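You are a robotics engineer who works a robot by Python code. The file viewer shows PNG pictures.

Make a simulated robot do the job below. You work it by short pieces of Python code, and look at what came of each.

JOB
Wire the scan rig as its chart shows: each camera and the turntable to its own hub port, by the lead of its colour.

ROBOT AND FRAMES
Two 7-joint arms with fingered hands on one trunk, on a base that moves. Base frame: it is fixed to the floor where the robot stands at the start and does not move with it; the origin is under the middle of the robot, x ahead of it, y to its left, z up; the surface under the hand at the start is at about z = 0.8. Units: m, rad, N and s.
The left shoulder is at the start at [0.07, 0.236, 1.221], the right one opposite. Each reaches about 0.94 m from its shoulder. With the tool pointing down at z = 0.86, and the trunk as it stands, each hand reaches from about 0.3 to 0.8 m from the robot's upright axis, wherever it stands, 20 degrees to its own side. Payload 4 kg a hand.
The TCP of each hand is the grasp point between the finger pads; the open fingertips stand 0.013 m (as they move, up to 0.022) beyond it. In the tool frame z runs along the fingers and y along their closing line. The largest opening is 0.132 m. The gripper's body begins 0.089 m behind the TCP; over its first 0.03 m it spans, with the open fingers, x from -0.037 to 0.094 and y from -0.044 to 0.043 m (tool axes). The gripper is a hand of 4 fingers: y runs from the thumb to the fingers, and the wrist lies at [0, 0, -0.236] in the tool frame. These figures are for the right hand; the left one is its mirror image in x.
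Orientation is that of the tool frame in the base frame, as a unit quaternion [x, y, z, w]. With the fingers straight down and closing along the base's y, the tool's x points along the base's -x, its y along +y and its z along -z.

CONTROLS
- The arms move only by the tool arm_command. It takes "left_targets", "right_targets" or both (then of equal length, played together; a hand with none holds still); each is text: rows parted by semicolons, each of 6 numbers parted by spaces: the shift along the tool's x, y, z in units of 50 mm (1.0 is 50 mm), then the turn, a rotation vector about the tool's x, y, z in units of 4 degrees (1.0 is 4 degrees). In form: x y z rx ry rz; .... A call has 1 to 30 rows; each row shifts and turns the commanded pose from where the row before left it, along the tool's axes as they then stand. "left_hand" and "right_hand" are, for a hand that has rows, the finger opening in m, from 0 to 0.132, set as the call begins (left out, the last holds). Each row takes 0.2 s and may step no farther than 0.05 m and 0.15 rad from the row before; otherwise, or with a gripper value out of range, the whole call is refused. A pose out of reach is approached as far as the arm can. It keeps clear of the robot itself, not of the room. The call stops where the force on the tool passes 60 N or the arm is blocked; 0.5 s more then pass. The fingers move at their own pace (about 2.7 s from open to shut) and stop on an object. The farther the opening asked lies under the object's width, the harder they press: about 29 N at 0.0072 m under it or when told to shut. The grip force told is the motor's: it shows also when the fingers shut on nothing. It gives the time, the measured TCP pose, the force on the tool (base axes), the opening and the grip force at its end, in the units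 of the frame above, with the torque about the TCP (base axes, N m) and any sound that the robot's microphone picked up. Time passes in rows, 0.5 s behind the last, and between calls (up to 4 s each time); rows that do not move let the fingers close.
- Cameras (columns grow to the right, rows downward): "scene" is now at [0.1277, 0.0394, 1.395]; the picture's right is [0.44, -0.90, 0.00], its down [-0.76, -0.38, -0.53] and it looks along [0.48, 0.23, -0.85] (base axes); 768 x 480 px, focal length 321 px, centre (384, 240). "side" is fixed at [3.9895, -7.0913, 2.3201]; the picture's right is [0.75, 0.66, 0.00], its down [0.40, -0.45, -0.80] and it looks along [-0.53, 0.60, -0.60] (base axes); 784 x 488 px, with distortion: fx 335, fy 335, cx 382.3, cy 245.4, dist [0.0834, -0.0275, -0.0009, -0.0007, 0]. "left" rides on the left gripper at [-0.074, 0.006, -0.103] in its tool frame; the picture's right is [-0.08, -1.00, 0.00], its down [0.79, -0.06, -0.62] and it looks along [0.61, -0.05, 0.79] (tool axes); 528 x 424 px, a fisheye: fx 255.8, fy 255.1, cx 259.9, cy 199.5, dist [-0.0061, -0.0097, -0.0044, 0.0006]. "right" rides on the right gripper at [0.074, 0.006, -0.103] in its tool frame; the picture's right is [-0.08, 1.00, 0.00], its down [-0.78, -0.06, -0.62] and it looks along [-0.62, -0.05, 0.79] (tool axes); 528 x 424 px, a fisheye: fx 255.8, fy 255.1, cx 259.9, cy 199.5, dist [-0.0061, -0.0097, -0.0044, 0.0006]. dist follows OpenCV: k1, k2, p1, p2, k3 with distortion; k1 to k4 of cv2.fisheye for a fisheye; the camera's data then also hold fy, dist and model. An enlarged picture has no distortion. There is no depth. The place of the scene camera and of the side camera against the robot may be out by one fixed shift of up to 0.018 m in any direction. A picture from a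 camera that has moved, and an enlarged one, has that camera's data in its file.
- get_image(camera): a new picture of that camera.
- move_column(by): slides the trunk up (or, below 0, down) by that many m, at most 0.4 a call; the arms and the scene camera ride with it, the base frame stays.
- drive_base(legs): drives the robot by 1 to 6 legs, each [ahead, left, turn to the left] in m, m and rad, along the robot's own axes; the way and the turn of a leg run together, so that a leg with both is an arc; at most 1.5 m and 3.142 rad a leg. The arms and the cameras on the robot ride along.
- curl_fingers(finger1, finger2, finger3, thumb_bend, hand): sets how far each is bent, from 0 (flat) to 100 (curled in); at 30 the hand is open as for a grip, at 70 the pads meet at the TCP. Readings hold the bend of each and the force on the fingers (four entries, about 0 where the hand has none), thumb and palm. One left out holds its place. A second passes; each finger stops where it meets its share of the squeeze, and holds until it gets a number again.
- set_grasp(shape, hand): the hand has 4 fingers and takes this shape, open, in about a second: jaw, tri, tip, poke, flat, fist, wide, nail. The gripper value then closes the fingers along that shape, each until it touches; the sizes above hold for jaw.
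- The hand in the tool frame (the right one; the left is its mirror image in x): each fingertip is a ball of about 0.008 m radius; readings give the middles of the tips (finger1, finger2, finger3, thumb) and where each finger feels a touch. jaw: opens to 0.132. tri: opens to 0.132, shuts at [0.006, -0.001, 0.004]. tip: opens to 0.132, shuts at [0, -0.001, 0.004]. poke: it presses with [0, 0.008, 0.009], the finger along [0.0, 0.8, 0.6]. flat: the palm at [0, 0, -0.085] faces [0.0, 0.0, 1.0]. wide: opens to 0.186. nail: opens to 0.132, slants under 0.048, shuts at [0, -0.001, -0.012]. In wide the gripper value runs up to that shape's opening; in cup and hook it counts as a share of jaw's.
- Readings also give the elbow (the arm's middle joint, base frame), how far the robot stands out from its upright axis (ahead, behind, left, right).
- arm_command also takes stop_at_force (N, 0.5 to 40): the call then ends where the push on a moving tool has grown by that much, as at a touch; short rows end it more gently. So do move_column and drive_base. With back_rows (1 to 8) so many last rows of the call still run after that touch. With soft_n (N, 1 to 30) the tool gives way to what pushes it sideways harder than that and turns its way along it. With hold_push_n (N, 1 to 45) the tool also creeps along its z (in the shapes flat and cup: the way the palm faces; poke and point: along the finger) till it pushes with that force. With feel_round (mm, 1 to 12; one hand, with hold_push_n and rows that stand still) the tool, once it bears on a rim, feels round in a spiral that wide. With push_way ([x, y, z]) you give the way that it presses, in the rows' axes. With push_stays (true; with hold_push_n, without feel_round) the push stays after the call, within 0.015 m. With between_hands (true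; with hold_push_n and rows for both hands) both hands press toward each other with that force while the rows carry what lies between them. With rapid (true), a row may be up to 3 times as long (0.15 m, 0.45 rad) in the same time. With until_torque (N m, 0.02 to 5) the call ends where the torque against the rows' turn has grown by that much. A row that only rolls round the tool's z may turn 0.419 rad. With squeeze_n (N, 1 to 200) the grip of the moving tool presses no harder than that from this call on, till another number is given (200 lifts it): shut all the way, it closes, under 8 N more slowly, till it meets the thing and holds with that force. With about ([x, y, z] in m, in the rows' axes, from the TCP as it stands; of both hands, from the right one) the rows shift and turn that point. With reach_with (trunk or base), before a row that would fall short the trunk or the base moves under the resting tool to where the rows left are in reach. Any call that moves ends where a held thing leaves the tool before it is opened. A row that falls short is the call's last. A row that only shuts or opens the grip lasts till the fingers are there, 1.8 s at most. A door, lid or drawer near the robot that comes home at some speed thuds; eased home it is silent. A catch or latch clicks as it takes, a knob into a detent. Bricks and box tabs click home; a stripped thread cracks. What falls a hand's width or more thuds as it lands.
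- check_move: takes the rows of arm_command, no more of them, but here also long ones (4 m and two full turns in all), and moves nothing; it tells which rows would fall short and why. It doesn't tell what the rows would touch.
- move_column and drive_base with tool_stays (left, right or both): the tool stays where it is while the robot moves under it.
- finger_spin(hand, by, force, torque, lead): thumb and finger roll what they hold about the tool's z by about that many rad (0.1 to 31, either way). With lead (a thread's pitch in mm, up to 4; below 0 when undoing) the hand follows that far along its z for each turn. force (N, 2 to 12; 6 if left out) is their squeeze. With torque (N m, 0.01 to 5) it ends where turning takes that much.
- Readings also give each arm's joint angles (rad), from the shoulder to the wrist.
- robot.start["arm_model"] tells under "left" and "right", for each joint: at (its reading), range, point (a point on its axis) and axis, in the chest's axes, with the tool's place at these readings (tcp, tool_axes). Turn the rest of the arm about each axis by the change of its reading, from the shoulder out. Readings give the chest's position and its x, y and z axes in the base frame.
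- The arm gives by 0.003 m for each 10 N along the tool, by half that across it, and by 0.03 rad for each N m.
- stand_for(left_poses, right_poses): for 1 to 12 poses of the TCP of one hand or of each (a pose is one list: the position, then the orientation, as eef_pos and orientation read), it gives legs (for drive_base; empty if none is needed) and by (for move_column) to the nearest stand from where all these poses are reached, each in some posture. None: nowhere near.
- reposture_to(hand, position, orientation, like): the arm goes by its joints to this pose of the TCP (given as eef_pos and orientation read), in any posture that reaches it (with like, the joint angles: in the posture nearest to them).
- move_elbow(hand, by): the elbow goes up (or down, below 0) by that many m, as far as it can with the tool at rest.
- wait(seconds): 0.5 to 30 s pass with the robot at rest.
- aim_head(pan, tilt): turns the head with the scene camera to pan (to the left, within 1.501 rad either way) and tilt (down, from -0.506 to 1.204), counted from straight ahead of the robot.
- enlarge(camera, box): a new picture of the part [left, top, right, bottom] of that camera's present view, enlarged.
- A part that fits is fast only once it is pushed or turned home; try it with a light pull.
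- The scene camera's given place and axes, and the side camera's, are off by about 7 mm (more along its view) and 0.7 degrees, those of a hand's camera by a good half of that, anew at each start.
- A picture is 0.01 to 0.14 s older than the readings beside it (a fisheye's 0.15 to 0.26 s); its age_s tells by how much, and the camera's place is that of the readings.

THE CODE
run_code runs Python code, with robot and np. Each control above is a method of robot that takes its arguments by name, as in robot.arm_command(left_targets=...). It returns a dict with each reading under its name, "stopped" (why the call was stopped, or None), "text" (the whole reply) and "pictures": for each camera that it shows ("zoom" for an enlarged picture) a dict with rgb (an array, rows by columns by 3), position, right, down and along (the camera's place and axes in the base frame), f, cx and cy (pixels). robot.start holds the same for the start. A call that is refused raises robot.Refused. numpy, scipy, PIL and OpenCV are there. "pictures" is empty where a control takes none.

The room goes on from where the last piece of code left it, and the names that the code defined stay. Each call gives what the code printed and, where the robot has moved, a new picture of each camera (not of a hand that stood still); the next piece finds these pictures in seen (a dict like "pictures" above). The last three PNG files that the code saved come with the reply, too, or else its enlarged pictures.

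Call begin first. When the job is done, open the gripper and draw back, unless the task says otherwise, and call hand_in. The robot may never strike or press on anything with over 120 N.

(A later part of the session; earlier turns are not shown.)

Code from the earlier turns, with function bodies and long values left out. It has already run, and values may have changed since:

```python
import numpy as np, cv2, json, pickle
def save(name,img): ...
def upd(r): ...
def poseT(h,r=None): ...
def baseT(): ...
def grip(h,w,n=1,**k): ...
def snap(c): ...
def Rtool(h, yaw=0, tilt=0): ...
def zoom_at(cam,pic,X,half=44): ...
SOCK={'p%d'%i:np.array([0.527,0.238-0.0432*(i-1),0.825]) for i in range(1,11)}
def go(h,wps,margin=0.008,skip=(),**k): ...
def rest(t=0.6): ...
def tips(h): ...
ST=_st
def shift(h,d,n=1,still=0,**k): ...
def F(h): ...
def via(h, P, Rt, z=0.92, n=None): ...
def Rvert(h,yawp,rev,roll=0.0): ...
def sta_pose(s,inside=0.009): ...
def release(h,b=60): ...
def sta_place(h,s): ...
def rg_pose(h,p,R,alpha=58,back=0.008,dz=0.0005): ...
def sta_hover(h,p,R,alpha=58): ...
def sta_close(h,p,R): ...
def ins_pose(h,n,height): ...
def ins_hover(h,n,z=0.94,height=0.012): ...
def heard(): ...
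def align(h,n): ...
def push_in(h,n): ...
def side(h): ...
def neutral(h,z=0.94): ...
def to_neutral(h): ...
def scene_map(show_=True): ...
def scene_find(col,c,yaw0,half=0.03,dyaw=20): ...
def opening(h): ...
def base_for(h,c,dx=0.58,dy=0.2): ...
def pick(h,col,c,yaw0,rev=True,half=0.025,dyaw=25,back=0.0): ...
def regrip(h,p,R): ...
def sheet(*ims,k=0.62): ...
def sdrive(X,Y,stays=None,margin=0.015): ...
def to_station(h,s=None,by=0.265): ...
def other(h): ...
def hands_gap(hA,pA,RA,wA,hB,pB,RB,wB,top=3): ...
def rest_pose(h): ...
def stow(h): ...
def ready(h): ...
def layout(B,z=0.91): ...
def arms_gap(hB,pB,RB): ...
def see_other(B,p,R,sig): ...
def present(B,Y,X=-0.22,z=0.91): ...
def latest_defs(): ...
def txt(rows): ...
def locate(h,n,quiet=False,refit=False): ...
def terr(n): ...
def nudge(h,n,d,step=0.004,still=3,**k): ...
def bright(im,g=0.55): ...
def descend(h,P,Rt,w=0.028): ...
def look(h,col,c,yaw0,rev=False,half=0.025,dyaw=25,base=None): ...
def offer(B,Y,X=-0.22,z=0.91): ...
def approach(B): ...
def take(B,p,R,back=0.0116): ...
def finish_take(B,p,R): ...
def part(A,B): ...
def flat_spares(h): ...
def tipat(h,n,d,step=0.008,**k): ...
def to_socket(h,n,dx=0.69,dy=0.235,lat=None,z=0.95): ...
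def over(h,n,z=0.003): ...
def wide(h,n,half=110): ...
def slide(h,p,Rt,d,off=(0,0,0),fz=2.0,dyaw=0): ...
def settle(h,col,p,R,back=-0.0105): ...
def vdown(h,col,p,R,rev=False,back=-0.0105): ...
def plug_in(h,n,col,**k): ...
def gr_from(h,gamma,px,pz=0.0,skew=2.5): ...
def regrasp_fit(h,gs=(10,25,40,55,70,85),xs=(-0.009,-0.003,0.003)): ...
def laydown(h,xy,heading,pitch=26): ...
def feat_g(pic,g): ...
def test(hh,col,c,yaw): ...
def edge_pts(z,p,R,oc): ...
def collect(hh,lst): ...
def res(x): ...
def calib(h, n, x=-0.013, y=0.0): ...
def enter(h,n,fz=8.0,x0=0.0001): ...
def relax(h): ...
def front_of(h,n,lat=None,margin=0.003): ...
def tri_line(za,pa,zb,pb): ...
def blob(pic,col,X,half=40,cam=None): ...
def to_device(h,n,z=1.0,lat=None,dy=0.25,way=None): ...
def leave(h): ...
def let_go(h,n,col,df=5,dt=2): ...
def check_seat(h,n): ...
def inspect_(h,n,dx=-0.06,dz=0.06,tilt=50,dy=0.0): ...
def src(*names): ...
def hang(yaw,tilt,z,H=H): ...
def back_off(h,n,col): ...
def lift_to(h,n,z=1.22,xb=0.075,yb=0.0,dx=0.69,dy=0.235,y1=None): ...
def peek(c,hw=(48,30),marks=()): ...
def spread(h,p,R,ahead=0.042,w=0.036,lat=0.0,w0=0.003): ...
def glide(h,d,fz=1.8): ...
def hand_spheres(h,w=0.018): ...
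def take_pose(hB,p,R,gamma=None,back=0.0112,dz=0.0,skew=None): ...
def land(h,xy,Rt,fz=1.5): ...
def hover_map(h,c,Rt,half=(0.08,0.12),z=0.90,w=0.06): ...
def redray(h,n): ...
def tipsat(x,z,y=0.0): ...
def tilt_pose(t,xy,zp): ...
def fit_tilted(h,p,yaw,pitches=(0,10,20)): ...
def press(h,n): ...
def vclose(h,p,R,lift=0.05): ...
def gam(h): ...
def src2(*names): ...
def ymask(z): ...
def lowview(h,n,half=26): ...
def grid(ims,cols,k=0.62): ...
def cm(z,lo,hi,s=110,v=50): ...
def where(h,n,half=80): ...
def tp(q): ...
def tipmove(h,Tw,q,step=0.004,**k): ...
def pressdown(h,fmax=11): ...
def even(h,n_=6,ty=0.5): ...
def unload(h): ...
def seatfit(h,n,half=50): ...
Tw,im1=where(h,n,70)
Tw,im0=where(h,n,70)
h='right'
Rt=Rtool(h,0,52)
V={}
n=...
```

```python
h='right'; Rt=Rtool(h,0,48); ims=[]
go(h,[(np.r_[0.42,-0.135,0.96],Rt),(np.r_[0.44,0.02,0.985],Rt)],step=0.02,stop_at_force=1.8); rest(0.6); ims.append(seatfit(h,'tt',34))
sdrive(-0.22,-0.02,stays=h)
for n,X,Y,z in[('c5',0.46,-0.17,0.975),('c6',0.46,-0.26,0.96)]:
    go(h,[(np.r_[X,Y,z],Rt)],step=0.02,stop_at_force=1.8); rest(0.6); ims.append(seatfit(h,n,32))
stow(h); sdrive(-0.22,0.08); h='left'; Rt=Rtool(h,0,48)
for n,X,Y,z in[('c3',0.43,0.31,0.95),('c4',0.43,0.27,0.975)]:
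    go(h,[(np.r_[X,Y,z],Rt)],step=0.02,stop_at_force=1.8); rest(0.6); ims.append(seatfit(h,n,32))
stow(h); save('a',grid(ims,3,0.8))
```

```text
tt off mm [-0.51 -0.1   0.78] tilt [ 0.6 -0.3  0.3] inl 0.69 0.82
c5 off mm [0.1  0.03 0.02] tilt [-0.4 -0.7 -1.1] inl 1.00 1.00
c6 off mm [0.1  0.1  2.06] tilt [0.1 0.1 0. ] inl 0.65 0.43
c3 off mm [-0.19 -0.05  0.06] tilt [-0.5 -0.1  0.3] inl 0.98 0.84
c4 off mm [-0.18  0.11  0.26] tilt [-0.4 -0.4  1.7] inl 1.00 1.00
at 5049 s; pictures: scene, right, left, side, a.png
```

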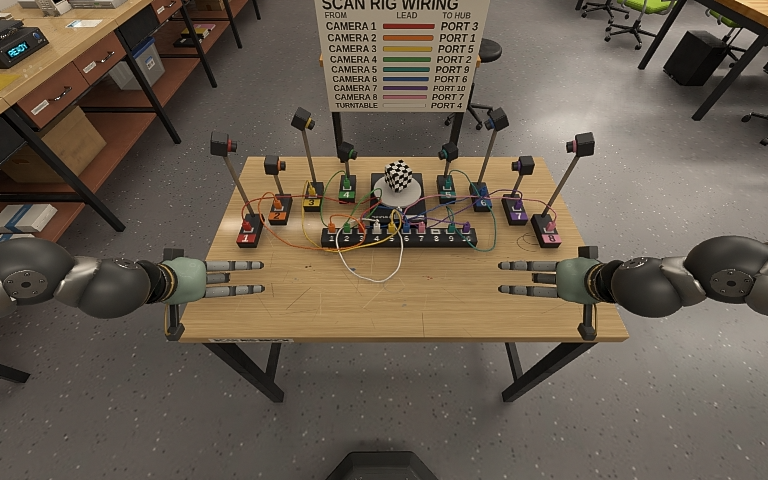

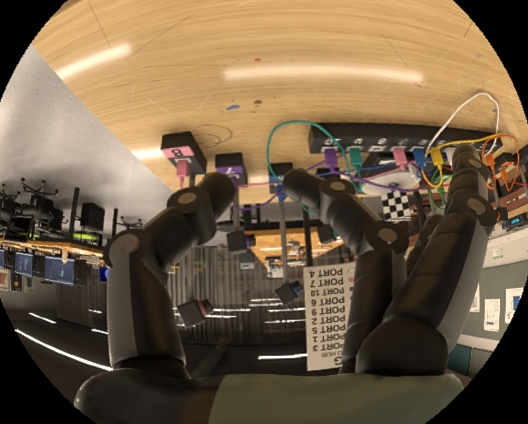

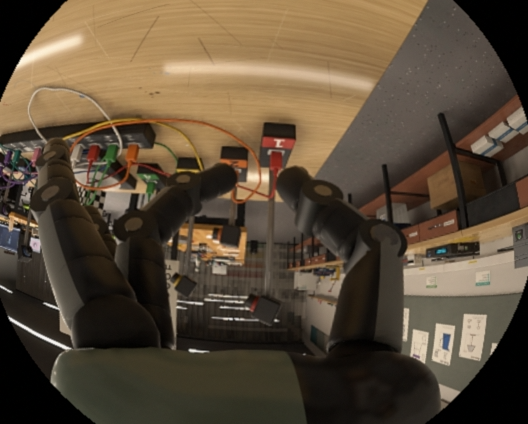

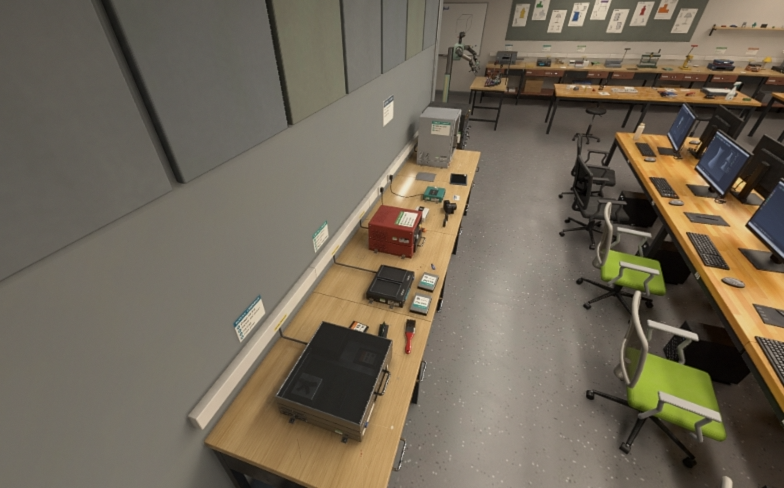

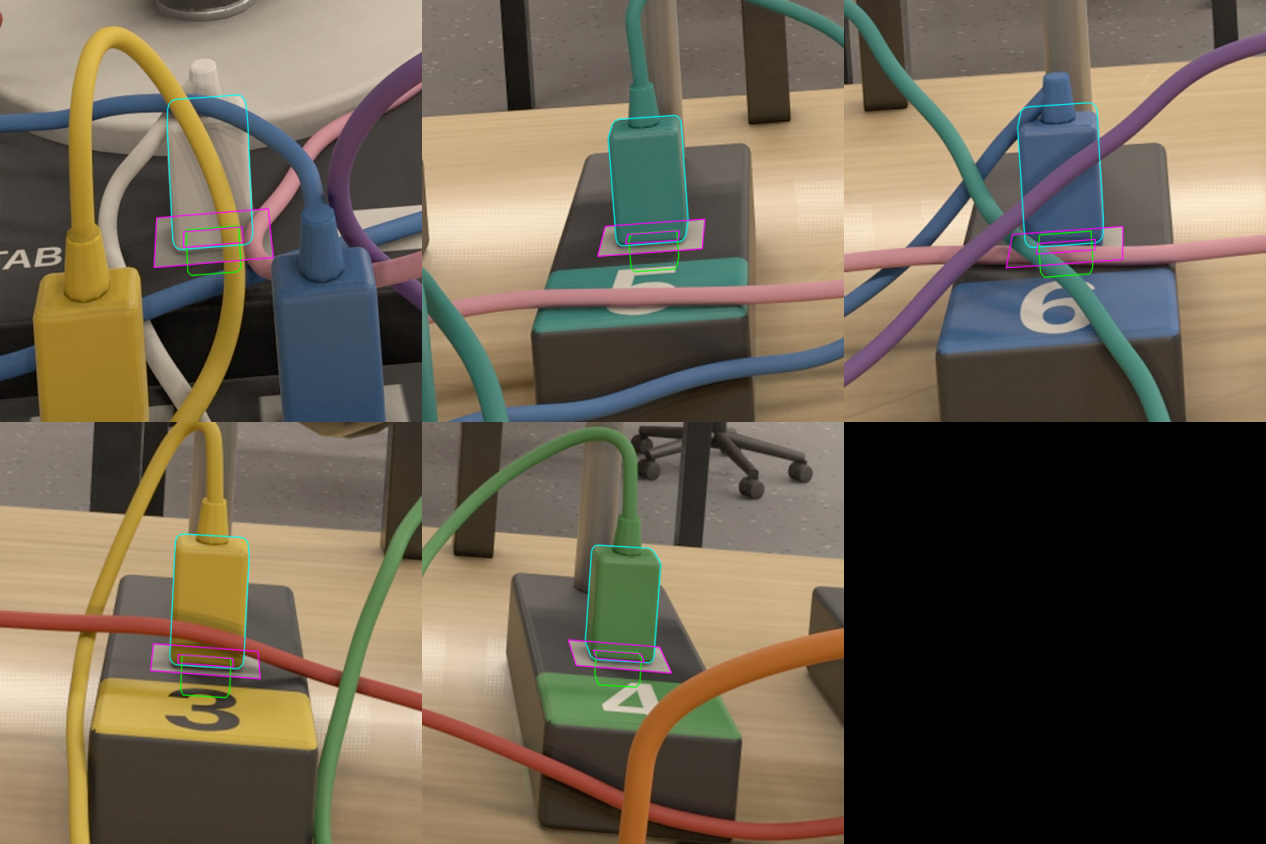

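```python
sdrive(-0.35,0.03)
for s_ in('left','right'): upd(robot.set_grasp(shape='jaw',hand=s_))
rest(8.0); print([ (s_,poseT(s_)[0].round(3).tolist(),round(opening(s_),3),F(s_).round(1).tolist()) for s_ in('left','right')])
sc=snap('scene')
save('a',zoom_at('scene',sc,np.array([0.90,0.035,1.13]),(96,60))['rgb']); save('b',zoom_at('scene',sc,np.array([0.60,0.035,0.87]),(185,115))['rgb']); save('c',zoom_at('scene',sc,np.array([0.55,0.033,0.85]),(84,52))['rgb'])
```

```text
[('left', [0.153, 0.369, 0.98], 0.133, [-0.0, 0.1, -0.0]), ('right', [0.15, -0.317, 0.981], 0.135, [-0.0, 0.0, 0.0])]
at 5061 s; pictures: scene, right, left, side, a.png, b.png, c.png
```

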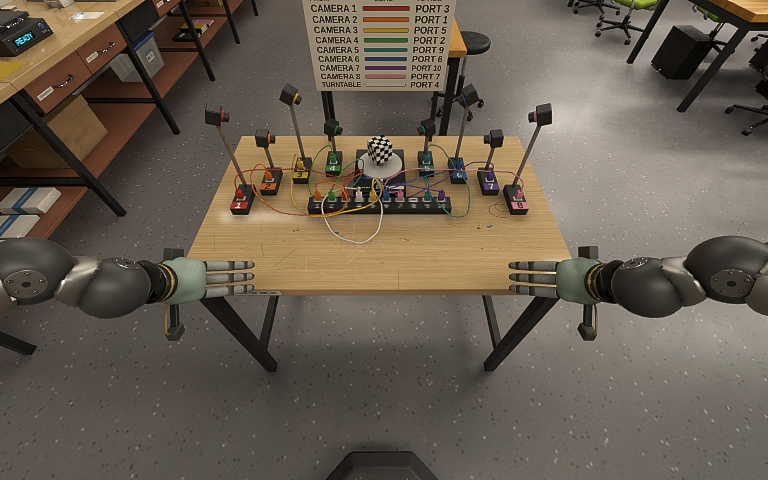

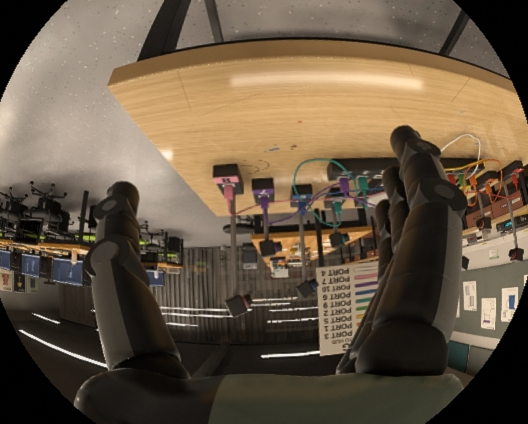

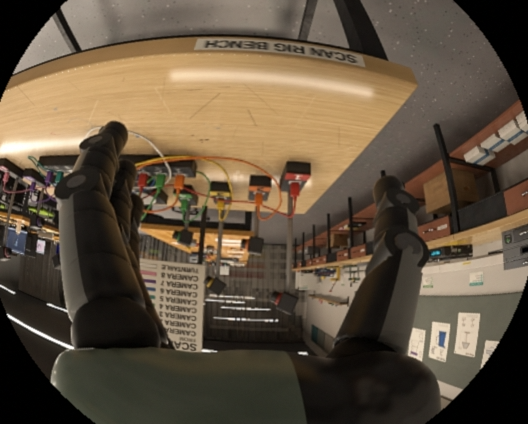

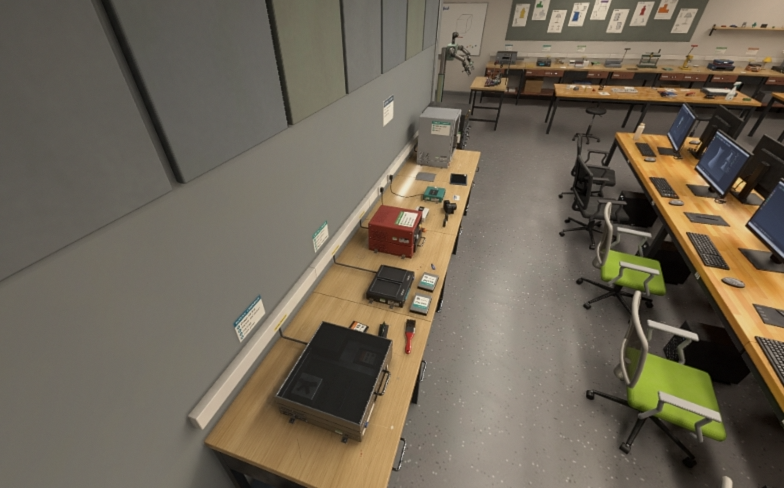

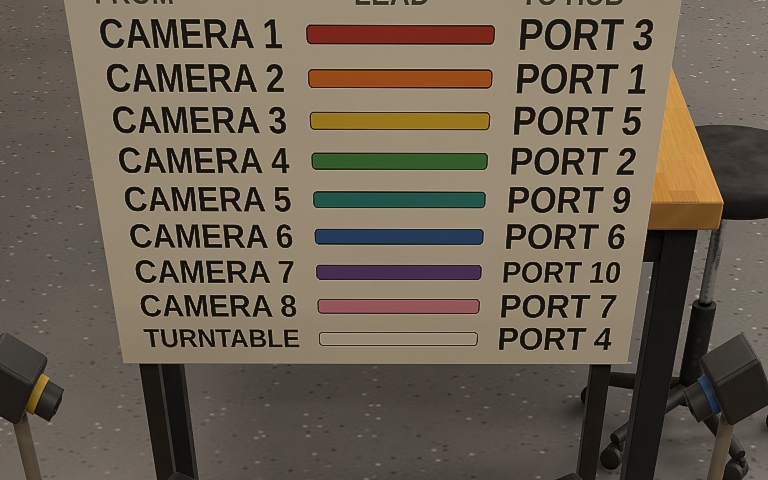

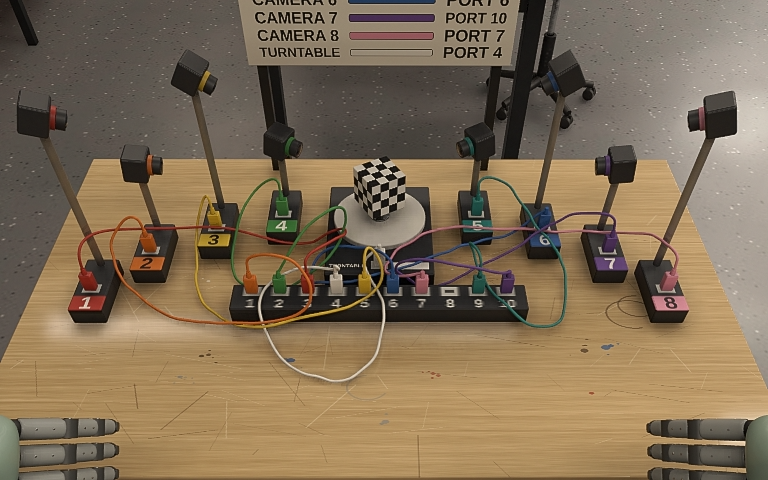

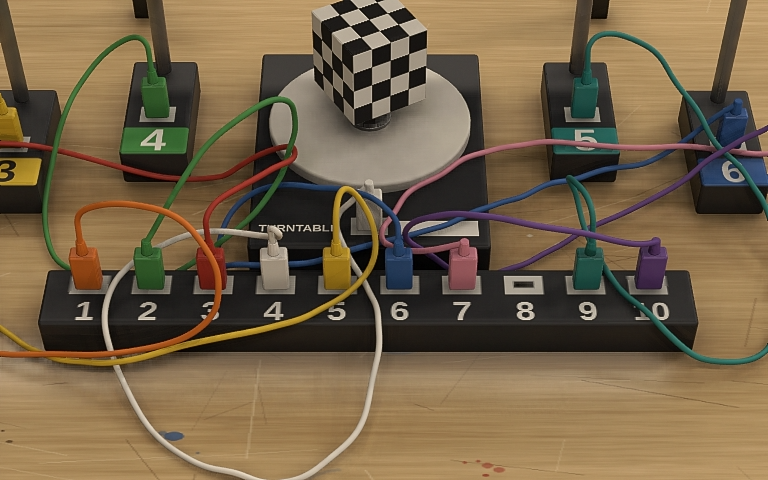

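Request:
hand_in()

```text
Handed in.
```

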